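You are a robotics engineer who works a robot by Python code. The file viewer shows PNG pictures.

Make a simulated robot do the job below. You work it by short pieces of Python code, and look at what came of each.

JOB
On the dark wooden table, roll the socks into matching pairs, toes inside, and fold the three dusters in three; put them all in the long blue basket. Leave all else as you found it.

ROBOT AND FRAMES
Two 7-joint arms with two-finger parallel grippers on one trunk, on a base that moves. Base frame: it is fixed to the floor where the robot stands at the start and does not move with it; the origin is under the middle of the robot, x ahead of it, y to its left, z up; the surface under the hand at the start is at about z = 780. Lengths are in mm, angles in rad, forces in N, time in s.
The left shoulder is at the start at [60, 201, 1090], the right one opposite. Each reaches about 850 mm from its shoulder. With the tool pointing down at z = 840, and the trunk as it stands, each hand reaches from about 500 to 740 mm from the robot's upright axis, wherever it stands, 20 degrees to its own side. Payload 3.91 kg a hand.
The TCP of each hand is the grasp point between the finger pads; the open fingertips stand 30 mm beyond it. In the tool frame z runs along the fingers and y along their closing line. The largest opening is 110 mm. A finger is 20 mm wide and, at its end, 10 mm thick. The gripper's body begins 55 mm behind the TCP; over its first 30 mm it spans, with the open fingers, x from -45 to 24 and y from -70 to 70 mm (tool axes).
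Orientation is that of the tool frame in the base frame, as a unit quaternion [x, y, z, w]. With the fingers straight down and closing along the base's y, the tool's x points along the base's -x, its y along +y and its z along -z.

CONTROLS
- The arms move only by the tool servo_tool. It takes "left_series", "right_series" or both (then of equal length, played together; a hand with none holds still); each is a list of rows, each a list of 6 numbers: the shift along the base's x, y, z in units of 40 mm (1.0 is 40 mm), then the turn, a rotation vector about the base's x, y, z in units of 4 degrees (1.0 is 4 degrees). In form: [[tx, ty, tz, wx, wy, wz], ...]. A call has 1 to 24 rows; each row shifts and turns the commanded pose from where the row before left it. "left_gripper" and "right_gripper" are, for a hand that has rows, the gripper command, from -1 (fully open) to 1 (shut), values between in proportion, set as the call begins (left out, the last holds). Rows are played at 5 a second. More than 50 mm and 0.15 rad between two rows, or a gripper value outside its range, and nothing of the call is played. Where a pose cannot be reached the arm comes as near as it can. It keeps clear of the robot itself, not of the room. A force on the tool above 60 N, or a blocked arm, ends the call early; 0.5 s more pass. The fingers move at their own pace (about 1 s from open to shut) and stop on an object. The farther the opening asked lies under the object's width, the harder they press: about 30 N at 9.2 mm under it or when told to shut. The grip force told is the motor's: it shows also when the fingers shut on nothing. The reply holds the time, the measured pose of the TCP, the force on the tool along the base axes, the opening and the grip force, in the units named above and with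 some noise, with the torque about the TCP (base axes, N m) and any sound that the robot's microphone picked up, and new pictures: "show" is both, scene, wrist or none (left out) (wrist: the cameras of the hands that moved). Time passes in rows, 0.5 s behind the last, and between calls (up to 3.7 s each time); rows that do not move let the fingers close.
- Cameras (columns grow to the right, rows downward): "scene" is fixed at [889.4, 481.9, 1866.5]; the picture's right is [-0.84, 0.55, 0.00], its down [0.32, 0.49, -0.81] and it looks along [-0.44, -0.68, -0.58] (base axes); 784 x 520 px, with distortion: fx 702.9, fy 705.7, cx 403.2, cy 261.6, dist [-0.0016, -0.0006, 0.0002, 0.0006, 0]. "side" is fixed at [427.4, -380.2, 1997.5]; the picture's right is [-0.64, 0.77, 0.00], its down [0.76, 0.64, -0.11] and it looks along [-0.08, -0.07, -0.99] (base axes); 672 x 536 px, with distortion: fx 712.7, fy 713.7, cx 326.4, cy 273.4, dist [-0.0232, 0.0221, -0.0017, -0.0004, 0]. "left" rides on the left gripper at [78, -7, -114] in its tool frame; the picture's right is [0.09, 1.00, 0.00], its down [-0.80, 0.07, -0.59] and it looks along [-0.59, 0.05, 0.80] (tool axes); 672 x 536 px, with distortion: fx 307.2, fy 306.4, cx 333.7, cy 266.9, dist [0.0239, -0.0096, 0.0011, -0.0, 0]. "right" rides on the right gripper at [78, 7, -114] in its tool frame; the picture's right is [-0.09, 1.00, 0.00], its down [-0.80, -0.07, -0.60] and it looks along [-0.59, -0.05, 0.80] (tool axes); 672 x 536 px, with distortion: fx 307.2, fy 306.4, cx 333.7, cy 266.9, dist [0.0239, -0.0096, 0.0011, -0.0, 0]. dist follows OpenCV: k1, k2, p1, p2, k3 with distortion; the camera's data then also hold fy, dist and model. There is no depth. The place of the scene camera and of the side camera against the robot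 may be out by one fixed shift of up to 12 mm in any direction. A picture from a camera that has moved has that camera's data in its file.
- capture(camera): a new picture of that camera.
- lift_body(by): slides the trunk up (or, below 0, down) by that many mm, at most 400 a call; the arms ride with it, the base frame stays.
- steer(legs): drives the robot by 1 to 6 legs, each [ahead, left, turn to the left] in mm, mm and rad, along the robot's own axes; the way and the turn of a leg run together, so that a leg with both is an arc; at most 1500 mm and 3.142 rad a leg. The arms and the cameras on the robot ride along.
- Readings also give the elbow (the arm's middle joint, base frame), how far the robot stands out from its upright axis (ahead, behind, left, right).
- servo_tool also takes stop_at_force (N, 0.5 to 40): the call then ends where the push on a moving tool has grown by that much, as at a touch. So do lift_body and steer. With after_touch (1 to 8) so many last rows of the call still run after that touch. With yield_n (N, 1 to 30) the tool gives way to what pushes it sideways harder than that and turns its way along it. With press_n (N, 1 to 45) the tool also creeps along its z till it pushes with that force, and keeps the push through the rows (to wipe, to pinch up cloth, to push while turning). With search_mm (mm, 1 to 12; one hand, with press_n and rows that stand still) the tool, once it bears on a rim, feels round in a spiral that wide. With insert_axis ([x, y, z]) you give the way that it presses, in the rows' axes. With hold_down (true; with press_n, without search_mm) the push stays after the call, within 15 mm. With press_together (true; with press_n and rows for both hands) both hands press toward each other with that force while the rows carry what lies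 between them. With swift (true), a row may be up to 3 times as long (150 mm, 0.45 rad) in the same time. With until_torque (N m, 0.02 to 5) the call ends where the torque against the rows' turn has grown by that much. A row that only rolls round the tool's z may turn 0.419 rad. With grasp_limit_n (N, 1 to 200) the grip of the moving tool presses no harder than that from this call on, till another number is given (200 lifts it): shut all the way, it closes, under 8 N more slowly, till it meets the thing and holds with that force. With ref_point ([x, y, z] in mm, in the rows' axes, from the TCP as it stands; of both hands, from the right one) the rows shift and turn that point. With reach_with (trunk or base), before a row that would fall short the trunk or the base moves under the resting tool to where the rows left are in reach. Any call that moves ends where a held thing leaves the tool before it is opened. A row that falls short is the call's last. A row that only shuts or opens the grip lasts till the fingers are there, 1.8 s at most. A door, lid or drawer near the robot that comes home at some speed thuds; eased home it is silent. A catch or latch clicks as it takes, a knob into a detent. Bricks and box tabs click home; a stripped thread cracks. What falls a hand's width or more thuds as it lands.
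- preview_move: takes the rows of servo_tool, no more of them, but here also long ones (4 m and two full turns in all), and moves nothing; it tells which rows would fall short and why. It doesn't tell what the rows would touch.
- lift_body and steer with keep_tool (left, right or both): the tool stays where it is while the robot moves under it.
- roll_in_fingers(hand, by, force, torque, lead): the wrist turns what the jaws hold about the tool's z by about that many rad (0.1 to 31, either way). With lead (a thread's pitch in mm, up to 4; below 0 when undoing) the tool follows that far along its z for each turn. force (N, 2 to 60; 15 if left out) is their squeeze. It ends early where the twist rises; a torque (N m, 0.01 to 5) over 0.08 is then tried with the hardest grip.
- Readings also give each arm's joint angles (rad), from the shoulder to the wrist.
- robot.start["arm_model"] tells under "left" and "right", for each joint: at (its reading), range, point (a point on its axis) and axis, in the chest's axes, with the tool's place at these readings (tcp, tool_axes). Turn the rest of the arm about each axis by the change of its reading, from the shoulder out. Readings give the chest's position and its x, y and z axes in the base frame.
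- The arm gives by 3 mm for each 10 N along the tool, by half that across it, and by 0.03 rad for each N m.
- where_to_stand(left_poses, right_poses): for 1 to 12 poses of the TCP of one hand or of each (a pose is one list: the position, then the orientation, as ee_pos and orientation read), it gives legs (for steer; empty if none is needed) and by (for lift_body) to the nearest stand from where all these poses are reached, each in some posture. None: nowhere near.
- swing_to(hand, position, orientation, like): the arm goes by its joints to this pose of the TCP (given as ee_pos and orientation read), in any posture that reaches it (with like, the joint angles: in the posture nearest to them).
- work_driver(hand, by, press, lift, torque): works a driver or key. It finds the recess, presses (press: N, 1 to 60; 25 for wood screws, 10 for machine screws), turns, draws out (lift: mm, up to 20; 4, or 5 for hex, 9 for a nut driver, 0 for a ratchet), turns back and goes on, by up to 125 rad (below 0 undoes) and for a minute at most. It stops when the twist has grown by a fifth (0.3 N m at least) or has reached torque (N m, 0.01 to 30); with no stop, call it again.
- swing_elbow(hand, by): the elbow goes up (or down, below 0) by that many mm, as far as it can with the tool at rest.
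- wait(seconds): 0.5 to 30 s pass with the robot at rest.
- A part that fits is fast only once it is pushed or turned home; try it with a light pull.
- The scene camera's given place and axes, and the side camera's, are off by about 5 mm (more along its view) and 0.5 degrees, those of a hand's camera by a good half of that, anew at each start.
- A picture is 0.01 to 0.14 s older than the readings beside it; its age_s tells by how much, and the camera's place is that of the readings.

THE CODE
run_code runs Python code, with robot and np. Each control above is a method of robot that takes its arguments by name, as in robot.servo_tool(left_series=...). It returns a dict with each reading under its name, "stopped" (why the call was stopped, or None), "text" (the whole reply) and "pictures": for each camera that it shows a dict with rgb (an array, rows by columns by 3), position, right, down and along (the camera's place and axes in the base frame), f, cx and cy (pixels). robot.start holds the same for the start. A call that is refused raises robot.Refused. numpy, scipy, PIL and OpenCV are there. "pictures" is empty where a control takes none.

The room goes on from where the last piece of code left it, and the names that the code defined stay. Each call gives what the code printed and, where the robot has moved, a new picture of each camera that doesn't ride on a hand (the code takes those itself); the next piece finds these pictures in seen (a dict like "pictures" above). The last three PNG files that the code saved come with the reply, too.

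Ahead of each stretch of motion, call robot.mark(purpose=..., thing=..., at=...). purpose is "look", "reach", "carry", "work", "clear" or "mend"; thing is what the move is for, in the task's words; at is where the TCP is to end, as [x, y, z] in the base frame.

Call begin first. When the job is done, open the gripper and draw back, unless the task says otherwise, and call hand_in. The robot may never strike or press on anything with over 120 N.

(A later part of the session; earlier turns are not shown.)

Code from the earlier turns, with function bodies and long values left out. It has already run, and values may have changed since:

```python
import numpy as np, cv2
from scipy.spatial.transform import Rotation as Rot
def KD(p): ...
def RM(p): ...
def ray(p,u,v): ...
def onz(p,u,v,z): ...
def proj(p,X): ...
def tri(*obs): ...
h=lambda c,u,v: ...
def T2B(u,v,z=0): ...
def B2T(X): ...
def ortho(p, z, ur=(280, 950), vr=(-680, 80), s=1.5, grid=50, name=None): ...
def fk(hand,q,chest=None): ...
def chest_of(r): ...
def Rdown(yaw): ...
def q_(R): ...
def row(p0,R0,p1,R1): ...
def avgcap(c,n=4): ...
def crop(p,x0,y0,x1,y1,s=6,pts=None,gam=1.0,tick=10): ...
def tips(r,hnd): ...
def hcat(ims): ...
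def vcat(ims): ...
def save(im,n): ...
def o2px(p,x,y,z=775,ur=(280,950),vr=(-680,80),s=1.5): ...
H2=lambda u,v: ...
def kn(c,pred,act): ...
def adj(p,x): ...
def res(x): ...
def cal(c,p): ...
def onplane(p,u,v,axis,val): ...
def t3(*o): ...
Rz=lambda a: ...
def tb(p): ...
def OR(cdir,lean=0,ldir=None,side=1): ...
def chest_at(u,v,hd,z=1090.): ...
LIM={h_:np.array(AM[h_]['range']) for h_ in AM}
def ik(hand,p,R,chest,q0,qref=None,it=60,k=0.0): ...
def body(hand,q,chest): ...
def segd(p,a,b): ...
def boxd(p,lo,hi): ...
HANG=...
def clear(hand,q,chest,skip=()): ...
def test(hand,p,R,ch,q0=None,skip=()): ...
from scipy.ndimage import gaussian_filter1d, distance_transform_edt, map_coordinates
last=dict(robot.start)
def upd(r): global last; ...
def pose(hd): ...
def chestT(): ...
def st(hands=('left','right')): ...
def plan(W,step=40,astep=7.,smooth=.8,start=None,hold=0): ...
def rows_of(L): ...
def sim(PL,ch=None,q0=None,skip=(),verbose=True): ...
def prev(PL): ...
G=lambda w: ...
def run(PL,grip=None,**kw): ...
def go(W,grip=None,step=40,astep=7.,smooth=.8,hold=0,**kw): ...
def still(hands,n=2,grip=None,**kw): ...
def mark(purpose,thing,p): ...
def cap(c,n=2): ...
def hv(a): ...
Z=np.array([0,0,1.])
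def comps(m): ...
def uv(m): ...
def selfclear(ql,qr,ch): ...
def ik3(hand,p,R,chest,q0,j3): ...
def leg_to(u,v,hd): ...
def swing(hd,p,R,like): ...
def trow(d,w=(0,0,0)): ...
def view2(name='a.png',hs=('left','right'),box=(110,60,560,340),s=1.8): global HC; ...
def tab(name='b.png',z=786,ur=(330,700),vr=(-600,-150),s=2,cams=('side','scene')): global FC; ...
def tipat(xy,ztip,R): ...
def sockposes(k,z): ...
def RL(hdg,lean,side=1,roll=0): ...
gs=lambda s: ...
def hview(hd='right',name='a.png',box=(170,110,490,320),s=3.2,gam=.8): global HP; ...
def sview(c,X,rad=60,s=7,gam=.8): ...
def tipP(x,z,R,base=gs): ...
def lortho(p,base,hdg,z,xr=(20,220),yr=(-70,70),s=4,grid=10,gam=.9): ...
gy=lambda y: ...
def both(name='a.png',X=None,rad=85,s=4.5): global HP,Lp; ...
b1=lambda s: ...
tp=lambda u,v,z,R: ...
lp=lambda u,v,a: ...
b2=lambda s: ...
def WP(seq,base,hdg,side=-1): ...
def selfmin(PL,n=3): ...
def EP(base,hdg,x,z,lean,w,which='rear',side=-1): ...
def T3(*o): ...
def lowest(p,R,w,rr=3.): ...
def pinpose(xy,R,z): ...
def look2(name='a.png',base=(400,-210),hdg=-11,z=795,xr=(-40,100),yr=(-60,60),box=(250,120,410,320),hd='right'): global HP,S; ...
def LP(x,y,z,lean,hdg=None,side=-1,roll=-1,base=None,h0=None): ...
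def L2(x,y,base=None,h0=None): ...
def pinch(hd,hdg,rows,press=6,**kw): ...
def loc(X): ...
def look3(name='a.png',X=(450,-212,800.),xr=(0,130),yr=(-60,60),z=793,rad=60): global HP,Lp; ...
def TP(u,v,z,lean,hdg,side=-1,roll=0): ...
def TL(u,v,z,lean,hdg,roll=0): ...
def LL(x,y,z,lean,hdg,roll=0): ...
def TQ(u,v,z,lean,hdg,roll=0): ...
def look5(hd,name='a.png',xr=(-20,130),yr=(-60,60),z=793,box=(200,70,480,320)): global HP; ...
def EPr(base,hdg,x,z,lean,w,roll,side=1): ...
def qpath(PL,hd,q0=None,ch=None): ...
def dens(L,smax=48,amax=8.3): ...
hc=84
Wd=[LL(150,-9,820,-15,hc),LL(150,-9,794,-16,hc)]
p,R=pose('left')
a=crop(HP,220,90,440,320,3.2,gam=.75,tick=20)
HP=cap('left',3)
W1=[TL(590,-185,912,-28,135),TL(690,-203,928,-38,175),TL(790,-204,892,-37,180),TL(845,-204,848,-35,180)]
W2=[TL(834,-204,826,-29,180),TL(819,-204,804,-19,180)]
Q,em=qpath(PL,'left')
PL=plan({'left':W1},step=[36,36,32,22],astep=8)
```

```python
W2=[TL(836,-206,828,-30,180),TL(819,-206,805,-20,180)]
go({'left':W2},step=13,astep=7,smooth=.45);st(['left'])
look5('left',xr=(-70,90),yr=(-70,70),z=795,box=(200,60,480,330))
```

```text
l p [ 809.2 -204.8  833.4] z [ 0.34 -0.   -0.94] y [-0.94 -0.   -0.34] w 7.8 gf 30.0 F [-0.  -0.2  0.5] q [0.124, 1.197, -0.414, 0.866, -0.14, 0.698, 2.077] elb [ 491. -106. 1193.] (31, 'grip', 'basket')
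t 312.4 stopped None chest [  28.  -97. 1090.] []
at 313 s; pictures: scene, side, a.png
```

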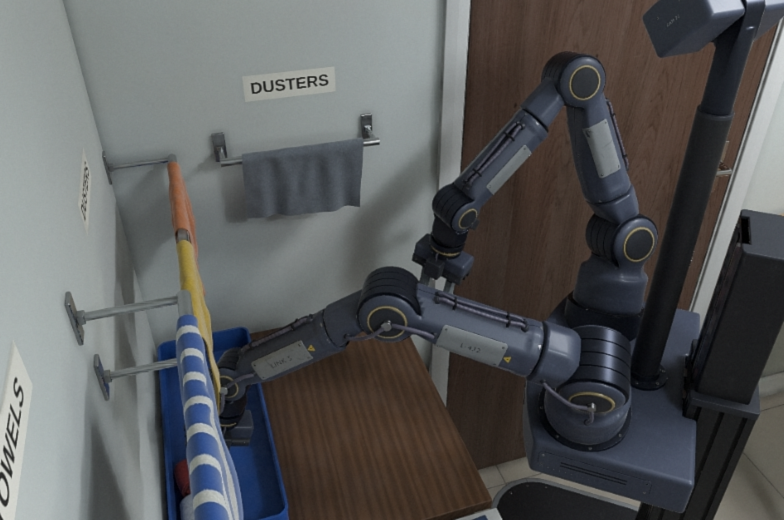

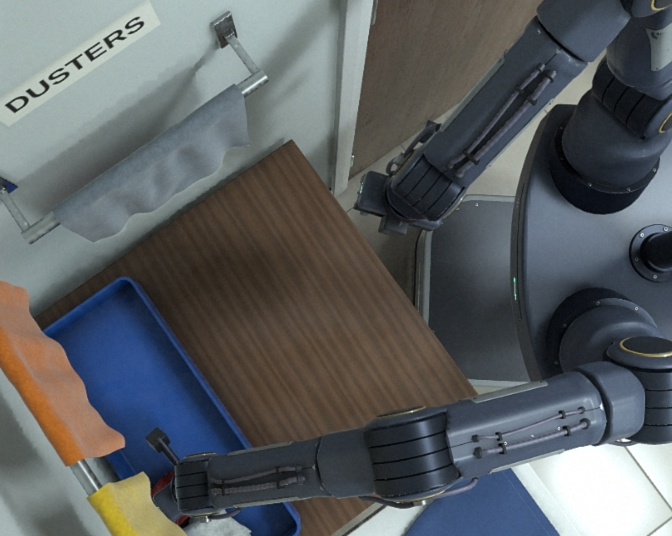

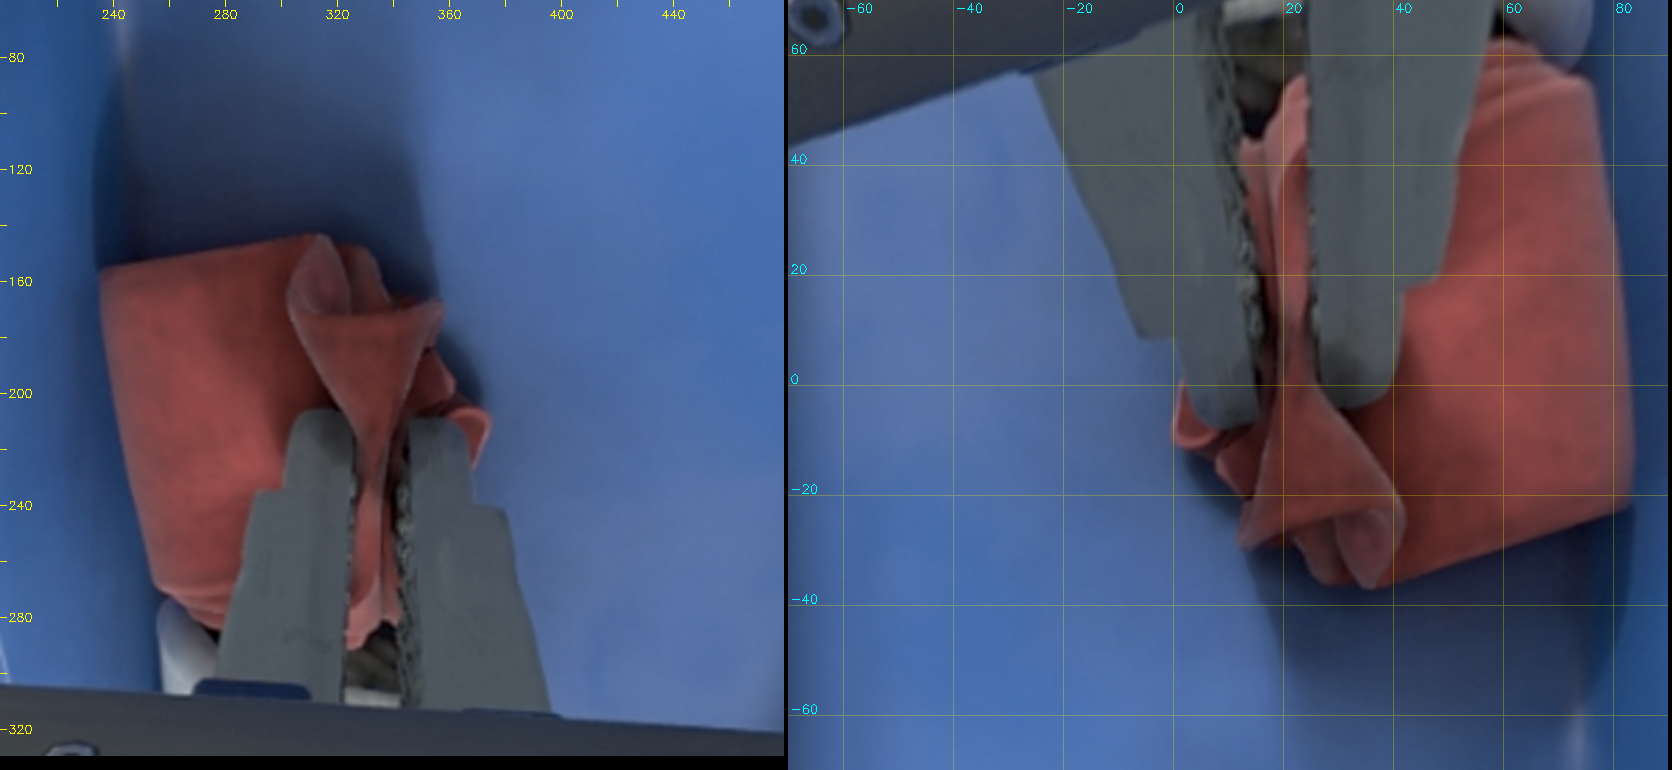

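```python
b=(819,-206)
seq=[(-3,806,-19,20),(-2,806,-17,36),(0,807,-15,52),(1,820,-17,52),(5,844,-23,52),(24,872,-30,52)]
L=[pose('left')]+[EP(b,180,x,z,l,w,'rear',1) for x,z,l,w in seq]
sim({'left':L})
mark('clear','red sock roll: let go in the basket',L[-1][0])
run({'left':dens(L)},{'left':52});st(['left'])
look5('left',xr=(-70,90),yr=(-70,130),z=798,box=(200,60,480,330))
```

```text
sim left 6 rows err 0 limit margin 0.72 clear (28, 'grip', 'basket', 1) q [-0.15  1.01 -0.62  1.33 -0.23  0.37  2.29] elb [ 436. -132. 1272.]
l p [ 757.  -206.   885.3] z [ 0.5  -0.   -0.87] y [-0.87 -0.   -0.5 ] w 52.4 gf 0.1 F [ 0.1  0.3 -0.1] q [-0.147, 1.009, -0.621, 1.335, -0.211, 0.363, 2.267] elb [ 433. -133. 1274.] (62, 'wristj', 'yellow')
t 314.7 stopped None chest [  27.  -97. 1090.] []
at 315 s; pictures: scene, side, a.png
```

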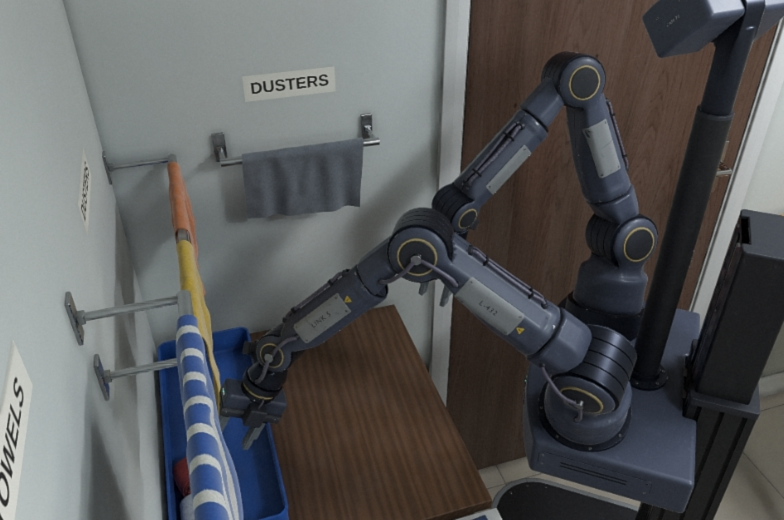

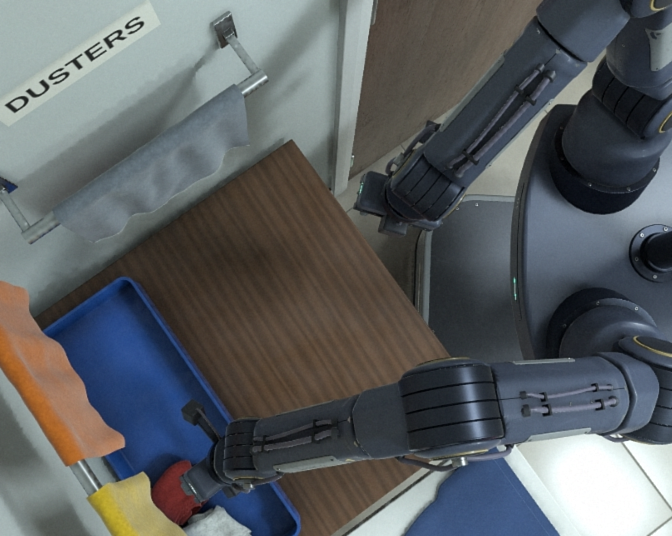

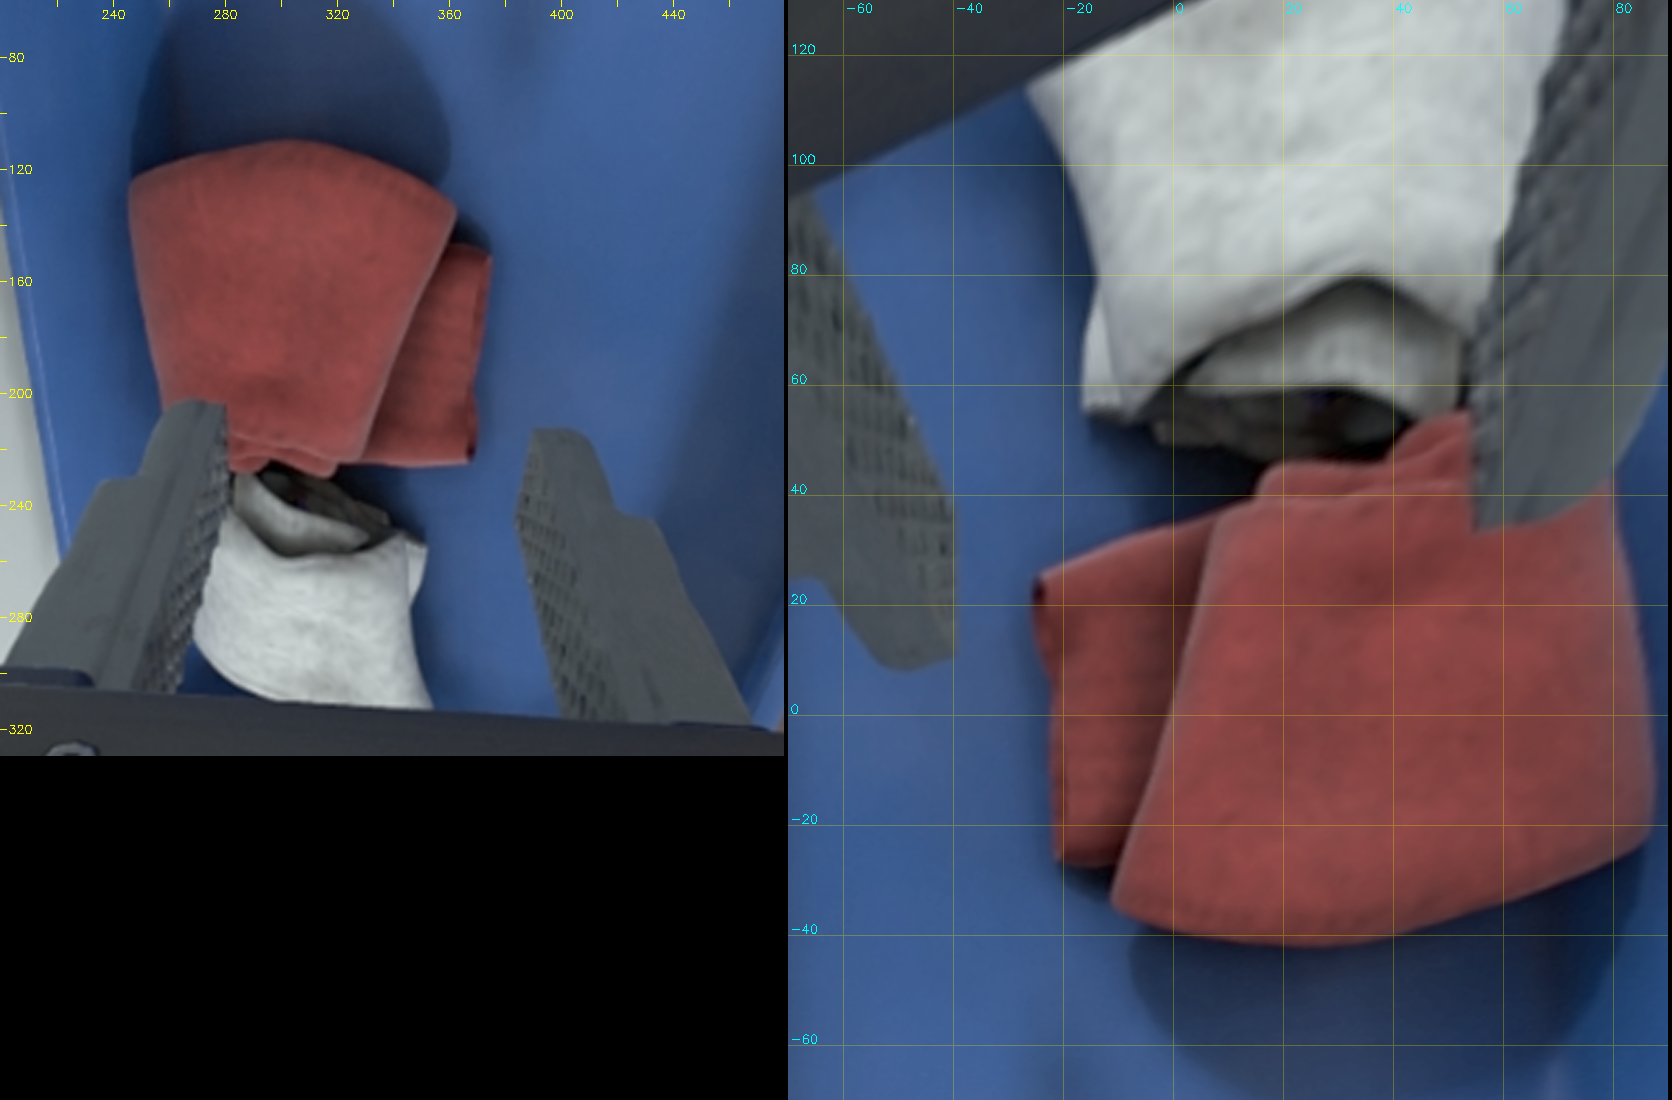

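```python
SC=cap('scene',6);S=cap('side',6)
save(hcat([crop(SC,225,125,385,235,6,gam=.8,tick=10),crop(S,40,70,270,260,3.6,gam=.8,tick=10)]),'a.png')
print(HANG)
```

```text
{'grey': ([415, -550, 1112], [660, -515, 1260]), 'orange': ([760, -550, 1112], [795, -300, 1260]), 'yellow': ([760, -275, 1112], [795, -30, 1260])}
at 315 s; pictures: a.png
```

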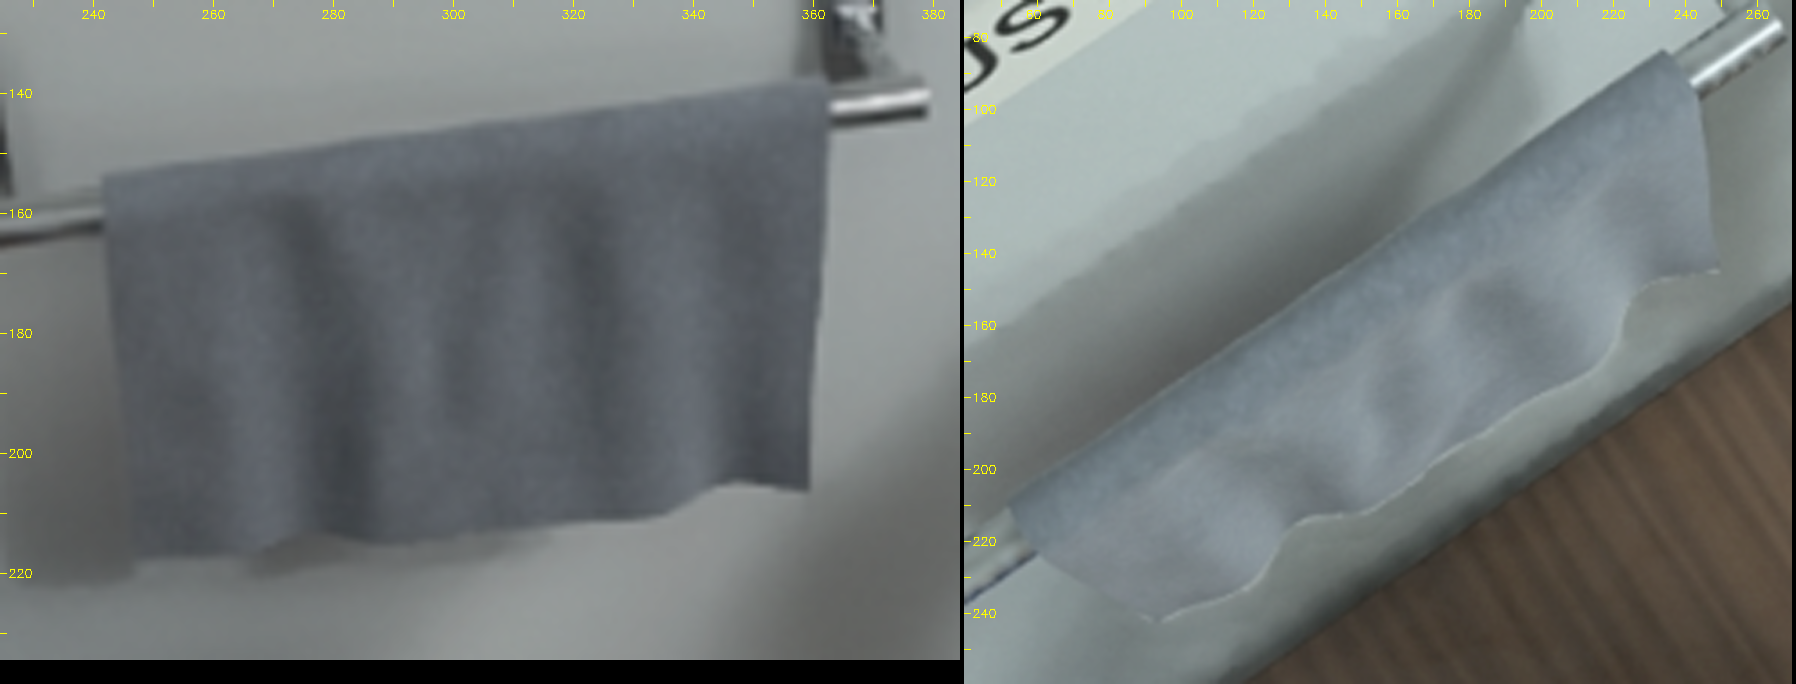

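```python
A=T3((SC,359.2,206.3),(S,249.3,144.6));Bc=T3((SC,246.5,218),(S,93.5,242.3));print(A,Bc)
zh=(A[0][2]+Bc[0][2])/2
for uv in [(240,146.5),(229,148.5),(222,158),(108,237.5),(119,233.5),(132,215)]: print(uv,onplane(S,*uv,2,zh).round(1))
print('top',T3((SC,363,141),(S,238,88)),T3((SC,241.5,157),(S,55,215)))
ch=chestT()
for al in (35,45,55):
  for hd,u,hdg in(('left',638,-90),('right',434,-90)):
    for side in (1,-1):
        R=RL(hdg,90+al,side);p=np.array([u,-520,1135.])-30*R[:,2];best=[]
        for q0 in ([0,.9,0,1.6,0,0,0],[.5,1.3,.5,1.6,1.5,-1.2,0],[-.5,1.3,-.5,1.6,-1.5,-1.2,0],[0,1.2,0,1.6,.8,-1.4,2],[0,1.2,0,1.6,-.8,-1.4,-2]):
            q,e,a=ik(hd,p,R,ch,np.array(q0,float))
            if e+100*a<1: best.append((q.round(2).tolist(),clear(hd,q,ch,('grey',))))
        print(al,hd,side,best[:2])
```

```text
(array([ 431.3, -520.4, 1114.4]), [0.5, 0.5]) (array([ 660.4, -528. , 1123.9]), [0.8, 0.8])
(240, 146.5) [ 442.3 -523.7 1119.2]
(229, 148.5) [ 455.  -529.6 1119.2]
(222, 158) [ 469.2 -524.6 1119.2]
(108, 237.5) [ 642.4 -523.8 1119.2]
(119, 233.5) [ 628.4 -520.  1119.2]
(132, 215) [ 602.2 -530.  1119.2]
top (array([ 416.4, -537. , 1252. ]), [0.5, 0.5]) (array([ 654.2, -534.8, 1253.8]), [0.1, 0.1])
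35 left 1 [([-0.26, 1.36, -0.71, 1.0, -0.39, -1.62, -0.77], (50, 'cam', 'orange')), ([0.46, 1.98, 2.08, 1.0, 2.84, -0.63, -0.4], (50, 'cam', 'orange'))]
35 left -1 [([0.5, 1.9, 1.9, 1.0, -0.01, 0.62, -0.56], (81, 'grip', 'orange')), ([0.05, 1.24, 0.01, 1.0, -1.0, -1.4, 2.1], (81, 'grip', 'orange'))]
35 right 1 [([-0.72, 1.3, -0.33, 1.41, 1.14, -1.99, 0.86], (117, 'grip', 'rwall')), ([-0.72, 1.3, -0.33, 1.41, 1.14, -1.99, 0.86], (117, 'grip', 'rwall'))]
35 right -1 [([-1.24, 2.04, -1.56, 1.41, -0.75, 1.03, 0.67], (117, 'grip', 'rwall')), ([-0.73, 1.3, -0.34, 1.41, 1.16, -1.98, -2.28], (117, 'grip', 'rwall'))]
45 left 1 [([-0.25, 1.49, -0.77, 0.84, -0.16, -1.69, -0.75], (67, 'cam', 'orange')), ([-0.07, 1.39, -0.24, 0.84, -0.67, -1.6, -0.96], (67, 'cam', 'orange'))]
45 left -1 [([0.39, 2.0, 2.08, 0.84, -0.01, 0.82, -0.67], (68, 'elbow', 'table')), ([0.41, 1.64, 1.21, 0.84, -2.04, -1.02, 2.05], (86, 'wristj', 'basket'))]
45 right 1 [([-0.77, 1.41, -0.52, 1.37, 1.19, -1.99, 0.92], (99, 'grip', 'rwall')), ([0.24, 1.84, 1.24, 1.37, -1.19, -1.99, -0.39], (-6, 'elbow', 'rwall'))]
45 right -1 [([-1.15, 2.04, -1.5, 1.37, -0.95, 1.2, 0.83], (99, 'grip', 'rwall')), ([-0.77, 1.41, -0.52, 1.37, 1.19, -1.99, -2.22], (99, 'grip', 'rwall'))]
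55 left 1 [([-0.22, 1.63, -0.82, 0.62, 0.05, -1.7, -0.75], (62, 'wristj', 'basket')), ([-0.04, 1.53, -0.15, 0.62, -0.63, -1.64, -0.96], (62, 'wristj', 'basket'))]
55 left -1 [([0.25, 2.01, 2.22, 0.61, 0.04, 1.06, -0.78], (62, 'wristj', 'basket')), ([0.28, 1.7, 1.11, 0.62, -1.89, -1.27, 2.07], (62, 'wristj', 'basket'))]
55 right 1 [([0.27, 1.78, 1.12, 1.31, -1.25, -1.99, -0.33], (-18, 'elbow', 'rwall')), ([-0.79, 1.54, -0.71, 1.31, 1.25, -1.99, 0.97], (79, 'grip', 'rwall'))]
55 right -1 [([-1.05, 2.04, -1.47, 1.31, -1.11, 1.38, 0.93], (79, 'grip', 'rwall')), ([-0.79, 1.54, -0.71, 1.31, 1.25, -1.99, -2.17], (79, 'grip', 'rwall'))]
at 315 s; pictures: none, as the robot has not moved
```

```python
c0=chestT();print(c0)
```

```text
(array([  27.36489198,  -96.62614908, 1090.4       ]), array([[ 7.85010105e-01,  6.19481102e-01,  1.80275347e-03],
       [-6.19481102e-01,  7.85010105e-01, -9.79836690e-04],
       [-2.10000000e-03, -4.00000000e-04,  1.00000000e+00]]))
at 315 s; pictures: none, as the robot has not moved
```

```python
def evalpath(hd,Wl,ch,q0,start,skip=(),step=40):
    PL=plan({hd:Wl},step=step,astep=8,start={hd:start});q=np.array(q0,float);em=0;mg=9;cl=(1e9,);tr=np.zeros(7);mx=0
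    for i,(p,R) in enumerate(PL[hd]):
        qn,e,a=ik(hd,p,R,ch,q);em=max(em,e+100*a);tr+=np.abs(qn-q);mx=max(mx,np.abs(qn-q).max());q=qn
        mg=min(mg,np.minimum(q-LIM[hd][:,0],LIM[hd][:,1]-q).min())
        if i%2==0 or i==len(PL[hd])-1: cl=min(cl,clear(hd,q,ch,skip))
    return dict(n=len(PL[hd])-1,err=round(em),mg=round(mg,2),cl=cl,tr=round(tr.sum(),1),mx=round(mx,2),q=q.round(2).tolist())
def GP(t,hdg,al,side,roll,back=0):
    R=RL(hdg,90+al,side,roll);return (np.array(t,float)-(30+back)*R[:,2],R)
for dz in (0,-100):
    ch=(c0[0]+dz*Z,c0[1])
    for al in (35,45):
        for side in (1,-1):
            for roll in (0,-20,-35):
                hd='right';s=pose(hd);s=(s[0]+dz*Z,s[1])
                r=evalpath(hd,[GP((436,-512,1135),-90,al,side,roll,70),GP((436,-512,1135),-90,al,side,roll)],ch,last[hd+'_joint angles'],s,('grey',))
                if r['err']<2: print('R',dz,al,side,roll,r)
    for al in (35,45):
        for side in (1,-1):
            for roll in (0,-20):
                hd='left';s=pose(hd)
                q0=ik(hd,*s,ch,np.array(last[hd+'_joint angles']))[0]
                r=evalpath(hd,[(s[0]+np.array([-90,-20,70]),s[1]),GP((642,-514,1142),-90,al,side,roll,70),GP((642,-514,1142),-90,al,side,roll)],ch,q0,s,('grey',))
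                if r['err']<2: print('L',dz,al,side,roll,r)
```

```text
R 0 35 1 0 {'n': 24, 'err': 0, 'mg': np.float64(0.02), 'cl': (125, 'grip', 'rwall'), 'tr': np.float64(8.4), 'mx': np.float64(0.19), 'q': [-1.05, 1.51, -0.85, 1.41, -1.52, 1.6, -2.22]}
R 0 35 -1 0 {'n': 19, 'err': 0, 'mg': np.float64(0.42), 'cl': (125, 'grip', 'rwall'), 'tr': np.float64(6.6), 'mx': np.float64(0.16), 'q': [-1.11, 1.59, -0.97, 1.41, -1.4, 1.5, 0.91]}
R 0 35 -1 -20 {'n': 18, 'err': 0, 'mg': np.float64(0.53), 'cl': (119, 'grip', 'rwall'), 'tr': np.float64(6.8), 'mx': np.float64(0.17), 'q': [-1.18, 1.49, -0.96, 1.75, -1.79, 1.34, 1.19]}
R 0 35 -1 -35 {'n': 18, 'err': 0, 'mg': np.float64(0.45), 'cl': (109, 'grip', 'rwall'), 'tr': np.float64(7.5), 'mx': np.float64(0.18), 'q': [-1.13, 1.33, -0.91, 1.96, -2.2, 1.4, 1.35]}
R 0 45 1 -35 {'n': 24, 'err': 0, 'mg': np.float64(0.02), 'cl': (-60, 'elbow', 'rwall'), 'tr': np.float64(8.3), 'mx': np.float64(0.18), 'q': [0.37, 1.36, 0.86, 1.92, -0.63, -1.83, -0.22]}
R 0 45 -1 0 {'n': 20, 'err': 0, 'mg': np.float64(0.29), 'cl': (101, 'wristj', 'table'), 'tr': np.float64(7.1), 'mx': np.float64(0.17), 'q': [-1.06, 1.7, -1.05, 1.36, -1.42, 1.57, 0.96]}
R 0 45 -1 -20 {'n': 19, 'err': 0, 'mg': np.float64(0.39), 'cl': (102, 'grip', 'rwall'), 'tr': np.float64(7.4), 'mx': np.float64(0.17), 'q': [-1.14, 1.62, -1.03, 1.71, -1.79, 1.43, 1.22]}
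R 0 45 -1 -35 {'n': 19, 'err': 0, 'mg': np.float64(0.42), 'cl': (93, 'grip', 'rwall'), 'tr': np.float64(7.9), 'mx': np.float64(0.18), 'q': [-1.1, 1.46, -0.98, 1.92, -2.19, 1.5, 1.36]}
L 0 35 1 0 {'n': 27, 'err': 0, 'mg': np.float64(0.63), 'cl': (-6, 'cam', 'yellow'), 'tr': np.float64(8.1), 'mx': np.float64(0.13), 'q': [0.36, 1.33, 0.71, 1.01, 1.58, 1.07, 2.01]}
L 0 35 1 -20 {'n': 28, 'err': 0, 'mg': np.float64(0.62), 'cl': (32, 'cam', 'yellow'), 'tr': np.float64(9.5), 'mx': np.float64(0.12), 'q': [0.46, 1.39, 0.98, 1.31, 2.01, 0.89, 1.41]}
L 0 35 -1 0 {'n': 22, 'err': 0, 'mg': np.float64(0.27), 'cl': (62, 'wristj', 'yellow'), 'tr': np.float64(6.5), 'mx': np.float64(0.18), 'q': [-0.19, 1.29, -0.55, 1.01, -0.55, -1.58, 2.31]}
L 0 35 -1 -20 {'n': 20, 'err': 0, 'mg': np.float64(0.34), 'cl': (62, 'wristj', 'yellow'), 'tr': np.float64(6.0), 'mx': np.float64(0.18), 'q': [-0.51, 1.32, -0.84, 1.31, 0.02, -1.48, 2.35]}
L 0 45 1 0 {'n': 28, 'err': 0, 'mg': np.float64(0.58), 'cl': (-6, 'cam', 'yellow'), 'tr': np.float64(8.6), 'mx': np.float64(0.13), 'q': [0.33, 1.48, 0.8, 0.86, 1.53, 1.2, 2.01]}
L 0 45 1 -20 {'n': 29, 'err': 1, 'mg': np.float64(0.02), 'cl': (62, 'wristj', 'yellow'), 'tr': np.float64(8.5), 'mx': np.float64(0.2), 'q': [-0.65, 1.94, -1.72, 1.19, -2.16, 1.23, 2.87]}
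L 0 45 -1 0 {'n': 23, 'err': 0, 'mg': np.float64(0.17), 'cl': (54, 'wristj', 'basket'), 'tr': np.float64(6.6), 'mx': np.float64(0.18), 'q': [-0.2, 1.43, -0.62, 0.86, -0.32, -1.68, 2.33]}
L 0 45 -1 -20 {'n': 21, 'err': 0, 'mg': np.float64(0.27), 'cl': (62, 'wristj', 'yellow'), 'tr': np.float64(6.6), 'mx': np.float64(0.19), 'q': [-0.5, 1.43, -0.86, 1.19, 0.22, -1.56, 2.4]}
R -100 35 1 0 {'n': 24, 'err': 1, 'mg': np.float64(0.02), 'cl': (125, 'grip', 'rwall'), 'tr': np.float64(9.0), 'mx': np.float64(0.22), 'q': [-1.15, 1.35, -0.97, 1.45, -1.57, 1.49, -2.36]}
R -100 35 -1 0 {'n': 19, 'err': 0, 'mg': np.float64(0.42), 'cl': (125, 'grip', 'rwall'), 'tr': np.float64(6.2), 'mx': np.float64(0.15), 'q': [-1.14, 1.33, -0.95, 1.45, -1.59, 1.51, 0.78]}
R -100 35 -1 -20 {'n': 18, 'err': 0, 'mg': np.float64(0.54), 'cl': (119, 'grip', 'rwall'), 'tr': np.float64(6.4), 'mx': np.float64(0.14), 'q': [-1.19, 1.14, -0.9, 1.78, -2.0, 1.39, 0.98]}
R -100 35 -1 -35 {'n': 18, 'err': 0, 'mg': np.float64(0.45), 'cl': (109, 'grip', 'rwall'), 'tr': np.float64(6.8), 'mx': np.float64(0.15), 'q': [-1.13, 0.93, -0.83, 1.97, -2.41, 1.38, 1.04]}
R -100 45 1 -35 {'n': 24, 'err': 0, 'mg': np.float64(0.08), 'cl': (-51, 'elbow', 'rwall'), 'tr': np.float64(8.5), 'mx': np.float64(0.24), 'q': [0.31, 1.09, 0.97, 1.96, -0.35, -1.75, -0.22]}
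R -100 45 -1 0 {'n': 20, 'err': 0, 'mg': np.float64(0.38), 'cl': (96, 'wristj', 'table'), 'tr': np.float64(6.7), 'mx': np.float64(0.15), 'q': [-1.1, 1.44, -1.03, 1.43, -1.63, 1.56, 0.86]}
R -100 45 -1 -20 {'n': 19, 'err': 0, 'mg': np.float64(0.46), 'cl': (102, 'grip', 'rwall'), 'tr': np.float64(6.9), 'mx': np.float64(0.14), 'q': [-1.16, 1.27, -0.99, 1.77, -2.04, 1.47, 1.06]}
R -100 45 -1 -35 {'n': 19, 'err': 0, 'mg': np.float64(0.4), 'cl': (93, 'grip', 'rwall'), 'tr': np.float64(7.3), 'mx': np.float64(0.16), 'q': [-1.1, 1.05, -0.92, 1.96, -2.46, 1.49, 1.1]}
L -100 35 1 0 {'n': 27, 'err': 0, 'mg': np.float64(0.65), 'cl': (-6, 'cam', 'yellow'), 'tr': np.float64(7.9), 'mx': np.float64(0.12), 'q': [0.2, 1.08, 0.45, 1.04, 1.86, 1.09, 2.12]}
L -100 35 1 -20 {'n': 28, 'err': 0, 'mg': np.float64(0.45), 'cl': (32, 'cam', 'yellow'), 'tr': np.float64(8.8), 'mx': np.float64(0.15), 'q': [0.17, 0.99, 0.51, 1.33, 2.41, 1.02, 1.65]}
L -100 35 -1 0 {'n': 22, 'err': 0, 'mg': np.float64(0.42), 'cl': (62, 'wristj', 'yellow'), 'tr': np.float64(6.8), 'mx': np.float64(0.17), 'q': [-0.23, 1.09, -0.49, 1.05, -0.65, -1.44, 2.37]}
L -100 35 -1 -20 {'n': 20, 'err': 0, 'mg': np.float64(0.44), 'cl': (62, 'wristj', 'yellow'), 'tr': np.float64(7.0), 'mx': np.float64(0.19), 'q': [-0.63, 1.16, -0.96, 1.33, -0.03, -1.32, 2.44]}
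L -100 45 1 0 {'n': 28, 'err': 0, 'mg': np.float64(0.65), 'cl': (-6, 'cam', 'yellow'), 'tr': np.float64(8.2), 'mx': np.float64(0.12), 'q': [0.21, 1.22, 0.56, 0.94, 1.84, 1.2, 2.06]}
L -100 45 -1 0 {'n': 23, 'err': 0, 'mg': np.float64(0.27), 'cl': (54, 'wristj', 'basket'), 'tr': np.float64(7.1), 'mx': np.float64(0.19), 'q': [-0.28, 1.23, -0.62, 0.94, -0.38, -1.57, 2.39]}
L -100 45 -1 -20 {'n': 21, 'err': 0, 'mg': np.float64(0.38), 'cl': (62, 'wristj', 'yellow'), 'tr': np.float64(7.7), 'mx': np.float64(0.2), 'q': [-0.63, 1.29, -1.0, 1.25, 0.21, -1.41, 2.49]}
at 315 s; pictures: none, as the robot has not moved
```

```python
SD={'left':1,'right':-1}
def HP2(c,hdg,lean,sp,roll=0,dz=(0,0)):
    "two fingertip poses about centre c (u,v,z)"
    o={}
    for hd,s,d in(('left',1,dz[0]),('right',-1,dz[1])):
        R=RL(hdg,lean,SD[hd],roll);o[hd]=(np.array(c,float)+s*sp/2*hv(hdg+90)+d*Z-30*R[:,2],R)
    return o
def WW(lst): return {hd:[w[hd] for w in lst] for hd in('left','right')}
def sim2(PL,ch=None,q0=None,skip=(),every=2):
    ch=ch or chestT();q={h_:np.array(q0[h_] if q0 else last[h_+'_joint angles'],float) for h_ in('left','right')};N=len(next(iter(PL.values())))
    info={h_:[0,9,(1e9,),0] for h_ in PL};sm=(1e9,)
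    for i in range(N):
        for h_ in PL:
            qn,e,a=ik(h_,*PL[h_][i],ch,q[h_]);I=info[h_];I[0]=max(I[0],e+100*a);I[3]=max(I[3],np.abs(qn-q[h_]).max() if i else 0);q[h_]=qn
            I[1]=min(I[1],np.minimum(qn-LIM[h_][:,0],LIM[h_][:,1]-qn).min())
            if i%every==0 or i==N-1: I[2]=min(I[2],clear(h_,qn,ch,skip)+(i,))
        if i%every==0 or i==N-1: sm=min(sm,selfclear(q['left'],q['right'],ch)+(i,))
    for h_,I in info.items(): print(' ',h_[0],N-1,'rows err',round(I[0]),'mg',round(I[1],2),'clr',I[2],'dqmax',round(I[3],2),'q',q[h_].round(2),'elb',fk(h_,q[h_],ch)[2][3].round())
    print('  self',sm);return q
def ends(PL): return {h_:L[-1] for h_,L in PL.items()}
TL_=(643,-533,1143);TR_=(447,-535,1135);al=40
sl=pose('left');sr=pose('right')
Wl=[(sl[0]+np.array([-130,-10,60]),sl[1]),GP((590,-330,1010),-60,-25,1,0),GP(TL_,-90,al,1,0,110),GP(TL_,-90,al,1,0,45)]
Wr=[sr,GP((400,-400,1020),-70,-30,-1,0),GP(TR_,-90,al,-1,0,110),GP(TR_,-90,al,-1,0,45)]
PA=plan({'left':Wl,'right':Wr},step=45,astep=8);q1=sim2(PA)
PB=plan({'left':[GP(TL_,-90,al,1,0)],'right':[GP(TR_,-90,al,-1,0)]},step=15,start=ends(PA));q2=sim2(PB,q0=q1,skip=('grey',))
off=[HP2((545,-470,1135),-90,112,198,dz=(4,-4)),HP2((545,-390,1130),-86,85,200),HP2((548,-320,1120),-70,62,202),HP2((580,-260,1085),-30,48,202),HP2((620,-250,1050),0,42,202)]
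PC=plan(WW(off),step=40,astep=8,start=ends(PB));q3=sim2(PC,q0=q2,skip=('grey',))
```

```text
l 33 rows err 0 mg 0.07 clr (34, 'elbow', 'table', 30) dqmax 0.38 q [0.53 1.95 1.88 0.96 0.11 0.75 2.46] elb [477. -58. 918.]
  r 33 rows err 0 mg 0.27 clr (93, 'wristj', 'table', 30) dqmax 0.1 q [-1.07  1.73 -1.01  1.3  -1.35  1.55  0.91] elb [ 256. -158. 1140.]
  self (41, 'upper', 'elbow', 30)
  l 5 rows err 0 mg 0.11 clr (49, 'cam', 'orange', 5) dqmax 0.04 q [0.41 1.9  1.91 0.85 0.13 0.74 2.46] elb [480. -91. 944.]
  r 5 rows err 0 mg 0.33 clr (93, 'grip', 'rwall', 5) dqmax 0.02 q [-1.03  1.67 -1.07  1.32 -1.41  1.48  0.92] elb [ 260. -175. 1157.]
  self (62, 'upper', 'elbow', 0)
  l 20 rows err 115 mg 0.02 clr (15, 'cam', 'orange', 4) dqmax 0.67 q [-0.95  1.58 -2.08  2.03  1.57  1.07  2.98] elb [ 193. -299. 1182.]
  r 20 rows err 0 mg 0.39 clr (93, 'grip', 'rwall', 0) dqmax 0.27 q [-0.46  0.94  0.26  1.21 -0.76  0.56 -1.22] elb [ 170. -407. 1318.]
  self (-2, 'elbow', 'upper', 18)
at 315 s; pictures: none, as the robot has not moved
```

```python
SD={'left':-1,'right':-1}
Wl=[(sl[0]+np.array([-110,-10,55]),RL(-25,22,-1)),GP((600,-340,975),-92,-55,-1,0),GP(TL_,-90,al,-1,0,110),GP(TL_,-90,al,-1,0,45)]
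Wr=[GP((335,-372,965),-55,-75,-1,0),GP((390,-400,990),-80,-50,-1,0),GP(TR_,-90,al,-1,0,110),GP(TR_,-90,al,-1,0,45)]
PA=plan({'left':Wl,'right':Wr},step=45,astep=8);q1=sim2(PA)
PB=plan({'left':[GP(TL_,-90,al,-1,0)],'right':[GP(TR_,-90,al,-1,0)]},step=15,start=ends(PA));q2=sim2(PB,q0=q1,skip=('grey',))
off=[HP2((545,-470,1135),-90,110,198,dz=(4,-4)),HP2((545,-395,1120),-90,76,200),HP2((540,-325,1090),-84,42,202),HP2((560,-270,1060),-45,22,202),HP2((590,-250,1040),0,22,202)]
PC=plan(WW(off),step=40,astep=8,start=ends(PB));q3=sim2(PC,q0=q2,skip=('grey',))
```

```text
l 27 rows err 0 mg 0.04 clr (38, 'elbow', 'table', 24) dqmax 0.16 q [ 0.52  1.97  1.94  0.96  0.02  0.75 -0.63] elb [472. -63. 912.]
  r 27 rows err 0 mg 0.25 clr (92, 'wristj', 'table', 24) dqmax 0.09 q [-1.09  1.75 -1.05  1.3  -1.31  1.52  0.91] elb [ 255. -152. 1133.]
  self (35, 'upper', 'elbow', 24)
  l 5 rows err 0 mg 0.09 clr (61, 'elbow', 'table', 0) dqmax 0.04 q [ 0.4   1.92  1.97  0.85  0.04  0.73 -0.64] elb [476. -95. 939.]
  r 5 rows err 0 mg 0.3 clr (93, 'grip', 'rwall', 5) dqmax 0.02 q [-1.05  1.7  -1.1   1.32 -1.37  1.45  0.92] elb [ 259. -168. 1149.]
  self (48, 'cam', 'grip', 0)
  l 24 rows err 0 mg 0.14 clr (60, 'wristj', 'yellow', 6) dqmax 0.2 q [ 0.06  0.23  0.1   1.86 -0.81  0.9   2.69] elb [ 331.   71. 1398.]
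  r 24 rows err 0 mg 0.36 clr (90, 'cam', 'grail', 24) dqmax 0.17 q [-0.55  1.03  0.15  0.93 -0.45  1.03 -1.47] elb [ 195. -378. 1306.]
  self (39, 'cam', 'wrist', 20)
at 315 s; pictures: none, as the robot has not moved
```

```python
al=38
for h1,l1,h2,l2 in[(-15,30,-70,55),(-20,30,-75,65),(-25,35,-75,80),(-10,30,-60,60),(-25,25,-80,55),(-20,35,-68,75),(-30,40,-70,90)]:
    Wl=[(sl[0]+np.array([-110,-10,55]),RL(h1,l1,-1)),GP((615,-365,1010),h2,l2-90,-1,0),GP(TL_,-90,al,-1,0,100),GP(TL_,-90,al,-1,0,45)]
    r=evalpath('left',Wl,c0,last['left_joint angles'],sl,(),45);print(h1,l1,h2,l2,r,fk('left',np.array(r['q']),c0)[2][3].round())
```

```text
-15 30 -70 55 {'n': 23, 'err': 0, 'mg': np.float64(0.48), 'cl': (62, 'wristj', 'yellow'), 'tr': np.float64(11.6), 'mx': np.float64(0.48), 'q': [0.53, 1.58, 1.15, 1.0, -2.05, -0.93, 2.06]} [ 526.  -30. 1028.]
-20 30 -75 65 {'n': 22, 'err': 0, 'mg': np.float64(0.66), 'cl': (62, 'wristj', 'yellow'), 'tr': np.float64(9.4), 'mx': np.float64(0.24), 'q': [0.4, 1.4, 0.71, 1.0, -1.59, -1.16, 1.99]} [ 527.  -53. 1099.]
-25 35 -75 80 {'n': 21, 'err': 0, 'mg': np.float64(0.45), 'cl': (62, 'wristj', 'yellow'), 'tr': np.float64(7.5), 'mx': np.float64(0.16), 'q': [0.12, 1.29, 0.05, 1.0, -1.03, -1.47, 2.07]} [ 495. -120. 1165.]
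-10 30 -60 60 {'n': 22, 'err': 0, 'mg': np.float64(0.4), 'cl': (62, 'wristj', 'yellow'), 'tr': np.float64(7.6), 'mx': np.float64(0.17), 'q': [0.06, 1.29, -0.07, 1.0, -0.93, -1.52, 2.11]} [ 485. -135. 1171.]
-25 25 -80 55 {'n': 23, 'err': 1, 'mg': np.float64(0.02), 'cl': (25, 'elbow', 'table'), 'tr': np.float64(12.1), 'mx': np.float64(0.29), 'q': [0.52, 2.0, 2.02, 1.0, -0.15, 0.71, -0.52]} [467. -65. 905.]
-20 35 -68 75 {'n': 21, 'err': 0, 'mg': np.float64(0.37), 'cl': (62, 'wristj', 'yellow'), 'tr': np.float64(7.4), 'mx': np.float64(0.18), 'q': [0.02, 1.29, -0.14, 1.0, -0.87, -1.55, 2.13]} [ 477. -145. 1176.]
-30 40 -70 90 {'n': 21, 'err': 0, 'mg': np.float64(0.35), 'cl': (62, 'wristj', 'yellow'), 'tr': np.float64(7.2), 'mx': np.float64(0.16), 'q': [0.01, 1.29, -0.17, 1.0, -0.84, -1.56, 2.14]} [ 476. -148. 1177.]
at 315 s; pictures: none, as the robot has not moved
```

```python
Wl=[(sl[0]+np.array([-110,-10,55]),RL(-23,33,-1)),GP((615,-365,1010),-75,-17,-1,0),GP(TL_,-90,al,-1,0,100),GP(TL_,-90,al,-1,0,45)]
Wr=[GP((335,-372,970),-55,-70,-1,0),GP((390,-400,1010),-76,-30,-1,0),GP(TR_,-90,al,-1,0,100),GP(TR_,-90,al,-1,0,45)]
PA=plan({'left':Wl,'right':Wr},step=45,astep=8);q1=sim2(PA)
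PB=plan({'left':[GP(TL_,-90,al,-1,0)],'right':[GP(TR_,-90,al,-1,0)]},step=15,start=ends(PA));q2=sim2(PB,q0=q1,skip=('grey',))
for mid in[[(-80,85),(-60,64),(-30,44)],[(-76,88),(-50,68),(-22,46)],[(-84,82),(-66,58),(-36,38)]]:
    off=[HP2((545,-470,1138),-89,110,198,dz=(4,-4)),HP2((546,-400,1130),*mid[0],200),HP2((552,-335,1110),*mid[1],202),HP2((570,-275,1075),*mid[2],202),HP2((600,-245,1045),0,24,202)]
    PC=plan(WW(off),step=40,astep=8,start=ends(PB));print(mid);q3=sim2(PC,q0=q2,skip=('grey',))
```

```text
l 23 rows err 0 mg 0.53 clr (62, 'wristj', 'yellow', 0) dqmax 0.16 q [ 0.19  1.3   0.22  1.   -1.17 -1.4   2.04] elb [ 505. -101. 1155.]
  r 23 rows err 0 mg 0.3 clr (99, 'grip', 'grey', 23) dqmax 0.13 q [-1.09  1.72 -1.01  1.32 -1.33  1.53  0.9 ] elb [ 253. -153. 1146.]
  self (17, 'upper', 'elbow', 20)
  l 5 rows err 0 mg 0.61 clr (75, 'grip', 'orange', 5) dqmax 0.03 q [ 0.12  1.32  0.24  0.88 -1.15 -1.31  2.08] elb [ 495. -123. 1156.]
  r 5 rows err 0 mg 0.34 clr (97, 'grip', 'rwall', 5) dqmax 0.02 q [-1.05  1.66 -1.07  1.33 -1.39  1.46  0.91] elb [ 257. -171. 1162.]
  self (24, 'upper', 'elbow', 0)
[(-80, 85), (-60, 64), (-30, 44)]
  l 20 rows err 120 mg 0.02 clr (71, 'grip', 'orange', 2) dqmax 1.08 q [-0.65  1.72 -2.39  1.86 -1.57 -1.71  2.98] elb [ 279. -302. 1112.]
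  r 20 rows err 0 mg 0.4 clr (93, 'cam', 'grail', 20) dqmax 0.26 q [-0.52  1.05  0.26  0.92 -0.56  1.03 -1.42] elb [ 198. -386. 1299.]
  self (-19, 'elbow', 'fore', 16)
[(-76, 88), (-50, 68), (-22, 46)]
  l 20 rows err 0 mg 0.55 clr (71, 'grip', 'orange', 2) dqmax 0.47 q [-1.05  0.91 -1.68  1.86  0.7   0.81  1.45] elb [ 212. -170. 1365.]
  r 20 rows err 0 mg 0.4 clr (93, 'cam', 'grail', 20) dqmax 0.3 q [-0.51  1.05  0.28  0.92 -0.58  1.04 -1.41] elb [ 198. -389. 1297.]
  self (31, 'upper', 'elbow', 0)
[(-84, 82), (-66, 58), (-36, 38)]
  l 21 rows err 120 mg 0.02 clr (71, 'grip', 'orange', 2) dqmax 0.68 q [-0.65  1.72 -2.39  1.86 -1.57 -1.71  2.98] elb [ 280. -302. 1112.]
  r 21 rows err 0 mg 0.4 clr (93, 'cam', 'grail', 21) dqmax 0.21 q [-0.53  1.04  0.22  0.92 -0.52  1.02 -1.43] elb [ 197. -383. 1301.]
  self (-56, 'elbow', 'fore', 14)
at 315 s; pictures: none, as the robot has not moved
```

```python
def jpath(hd,Qs,ch=None,n=None,dq=.13,smax=44,amax=7.8):
    "poses along a joint-linear path through Qs, eased, within row limits"
    ch=ch or chestT();Qs=np.array(Qs,float);fine=[]
    for a,b in zip(Qs[:-1],Qs[1:]): fine+=[a+(b-a)*t for t in np.linspace(0,1,40,endpoint=False)]
    fine=np.array(fine+[Qs[-1]]);fine2=gaussian_filter1d(np.r_[[fine[0]]*20,fine,[fine[-1]]*20],6,axis=0,mode='nearest')
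    P=[fk(hd,q,ch)[:2] for q in fine2]
    d=[max(np.linalg.norm(b[0]-a[0])/smax,np.degrees(Rot.from_matrix(b[1]@a[1].T).magnitude())/amax,np.abs(q2-q1).max()/.3) for a,b,q1,q2 in zip(P[:-1],P[1:],fine2[:-1],fine2[1:])]
    T=np.r_[0,np.cumsum(d)];need=int(np.ceil(T[-1]))+1;n=max(n or 0,need)
    w=np.r_[.5,np.ones(n-2),.5];tt=np.r_[0,np.cumsum(w)]/w.sum()*T[-1]
    Qo=np.stack([np.interp(tt,T+1e-9*np.arange(len(T)),fine2[:,k]) for k in range(7)],1)
    return [fk(hd,q,ch)[:2] for q in Qo]
def fixends(L,s,e):
    "blend model error so that the path starts at s and ends at e"
    n=len(L)-1;d0=s[0]-L[0][0];d1=e[0]-L[-1][0];r0=Rot.from_matrix(s[1]@L[0][1].T).as_rotvec();r1=Rot.from_matrix(e[1]@L[-1][1].T).as_rotvec()
    return [(p+d0*(1-i/n)+d1*i/n,Rot.from_rotvec(r0*(1-i/n)+r1*i/n).as_matrix()@R) for i,(p,R) in enumerate(L)]
def jplan(spec,ch=None,start=None):
    "spec: hand -> (list of joint vectors, end pose)"
    n=max(len(jpath(h_,Qs,ch))-1 for h_,(Qs,e) in spec.items())
    return {h_:fixends(jpath(h_,Qs,ch,n),start[h_] if start else pose(h_),e) for h_,(Qs,e) in spec.items()}
ql=np.array(last['left_joint angles']);qr=np.array(last['right_joint angles'])
eL=GP(TL_,-90,al,-1,0,50);eR=GP(TR_,-90,al,-1,0,50)
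mL=(sl[0]+np.array([-120,-15,55]),RL(-15,28,-1));qm=ik3('left',*mL,c0,ql,-.3)[0]
for j3l,j3r in[(.5,-.6),(.7,-.7),(.3,-.55)]:
    qL,e1=ik3('left',*eL,c0,[.36,1.33,.7,1,1.58,1.07,-1.13],j3l);qR,e2=ik3('right',*eR,c0,[-1,1.5,-.8,1.4,-1.5,1.6,.9],j3r)
    print(qL.round(2),round(e1,1),qR.round(2),round(e2,1))
    PA=jplan({'left':([ql,qm,qL],eL),'right':([qr,qR],eR)});q1=sim2(PA)
```

```text
[ 0.33  1.34  0.5   1.01  1.73  1.27 -1.15] 0.0 [-0.89  1.51 -0.6   1.31 -1.72  1.85  0.91] 0.0
  l 29 rows err 0 mg 0.16 clr (62, 'wristj', 'yellow', 0) dqmax 0.15 q [ 0.58  1.9   1.79  1.01  0.2   0.72 -0.7 ] elb [487. -41. 927.]
  r 29 rows err 0 mg 0.35 clr (45, 'grip', 'grey', 16) dqmax 0.05 q [-1.09  1.71 -0.98  1.31 -1.35  1.55  0.9 ] elb [ 254. -155. 1149.]
  self (2, 'cam', 'wristj', 18)
[ 0.41  1.4   0.7   1.01  1.56  1.17 -1.16] 0.0 [-0.95  1.55 -0.7   1.31 -1.62  1.78  0.92] 0.0
  l 29 rows err 0 mg 0.14 clr (62, 'wristj', 'yellow', 0) dqmax 0.15 q [ 0.57  1.92  1.82  1.01  0.14  0.71 -0.67] elb [484. -44. 922.]
  r 29 rows err 0 mg 0.34 clr (47, 'grip', 'grey', 18) dqmax 0.05 q [-1.09  1.72 -0.99  1.31 -1.33  1.54  0.9 ] elb [ 253. -153. 1146.]
  self (-7, 'cam', 'wristj', 18)
[ 0.24  1.3   0.3   1.01  1.9   1.37 -1.12] 0.0 [-0.86  1.49 -0.55  1.31 -1.76  1.89  0.91] 0.0
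  l 29 rows err 0 mg 0.17 clr (62, 'wristj', 'yellow', 0) dqmax 0.15 q [ 0.58  1.89  1.76  1.01  0.25  0.72 -0.73] elb [490. -39. 931.]
  r 29 rows err 0 mg 0.36 clr (44, 'grip', 'grey', 16) dqmax 0.05 q [-1.09  1.7  -0.98  1.31 -1.35  1.56  0.9 ] elb [ 254. -156. 1150.]
  self (11, 'cam', 'wristj', 18)
at 315 s; pictures: none, as the robot has not moved
```

```python
al=36
Wl=[(sl[0]+np.array([-110,-10,55]),RL(-25,22,-1)),GP((615,-350,995),-92,-52,-1,0),GP(TL_,-90,al,-1,0,85),GP(TL_,-90,al,-1,0,45)]
Wr=[GP((335,-372,965),-55,-75,-1,0),GP((390,-405,1000),-80,-45,-1,0),GP(TR_,-90,al,-1,0,85),GP(TR_,-90,al,-1,0,45)]
PA=plan({'left':Wl,'right':Wr},step=45,astep=8.2);q1=sim2(PA)
PB=plan({'left':[GP(TL_,-90,al,-1,0)],'right':[GP(TR_,-90,al,-1,0)]},step=15,start=ends(PA));q2=sim2(PB,q0=q1,skip=('grey',))
off=[HP2((545,-470,1135),-90,108,198,dz=(4,-4)),HP2((545,-395,1120),-90,76,200),HP2((540,-325,1090),-84,42,202),HP2((560,-270,1060),-45,22,202),HP2((590,-250,1040),0,22,202)]
PC=plan(WW(off),step=40,astep=8,start=ends(PB));q3=sim2(PC,q0=q2,skip=('grey',))
print(prev(PA))
```

```text
l 25 rows err 0 mg 0.12 clr (62, 'wristj', 'yellow', 0) dqmax 0.16 q [ 0.57  1.93  1.87  1.03  0.02  0.67 -0.58] elb [482. -46. 920.]
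  r 25 rows err 0 mg 0.35 clr (99, 'grip', 'grey', 25) dqmax 0.1 q [-1.11  1.7  -1.    1.33 -1.32  1.51  0.89] elb [ 250. -150. 1154.]
  self (48, 'cam', 'grip', 24)
  l 5 rows err 0 mg 0.13 clr (69, 'elbow', 'table', 0) dqmax 0.04 q [ 0.44  1.88  1.91  0.91  0.04  0.66 -0.59] elb [485. -81. 945.]
  r 5 rows err 0 mg 0.36 clr (100, 'grip', 'rwall', 5) dqmax 0.02 q [-1.06  1.64 -1.06  1.34 -1.37  1.44  0.9 ] elb [ 255. -168. 1168.]
  self (48, 'cam', 'grip', 0)
  l 24 rows err 0 mg 0.18 clr (60, 'wristj', 'yellow', 6) dqmax 0.2 q [ 0.04  0.23  0.09  1.86 -0.8   0.9   2.69] elb [ 330.   70. 1398.]
  r 24 rows err 0 mg 0.42 clr (90, 'cam', 'grail', 24) dqmax 0.17 q [-0.54  1.03  0.17  0.93 -0.47  1.04 -1.46] elb [ 195. -380. 1305.]
  self (39, 'cam', 'wrist', 20)
preview: every row is in reach
True
at 315 s; pictures: scene, side
```

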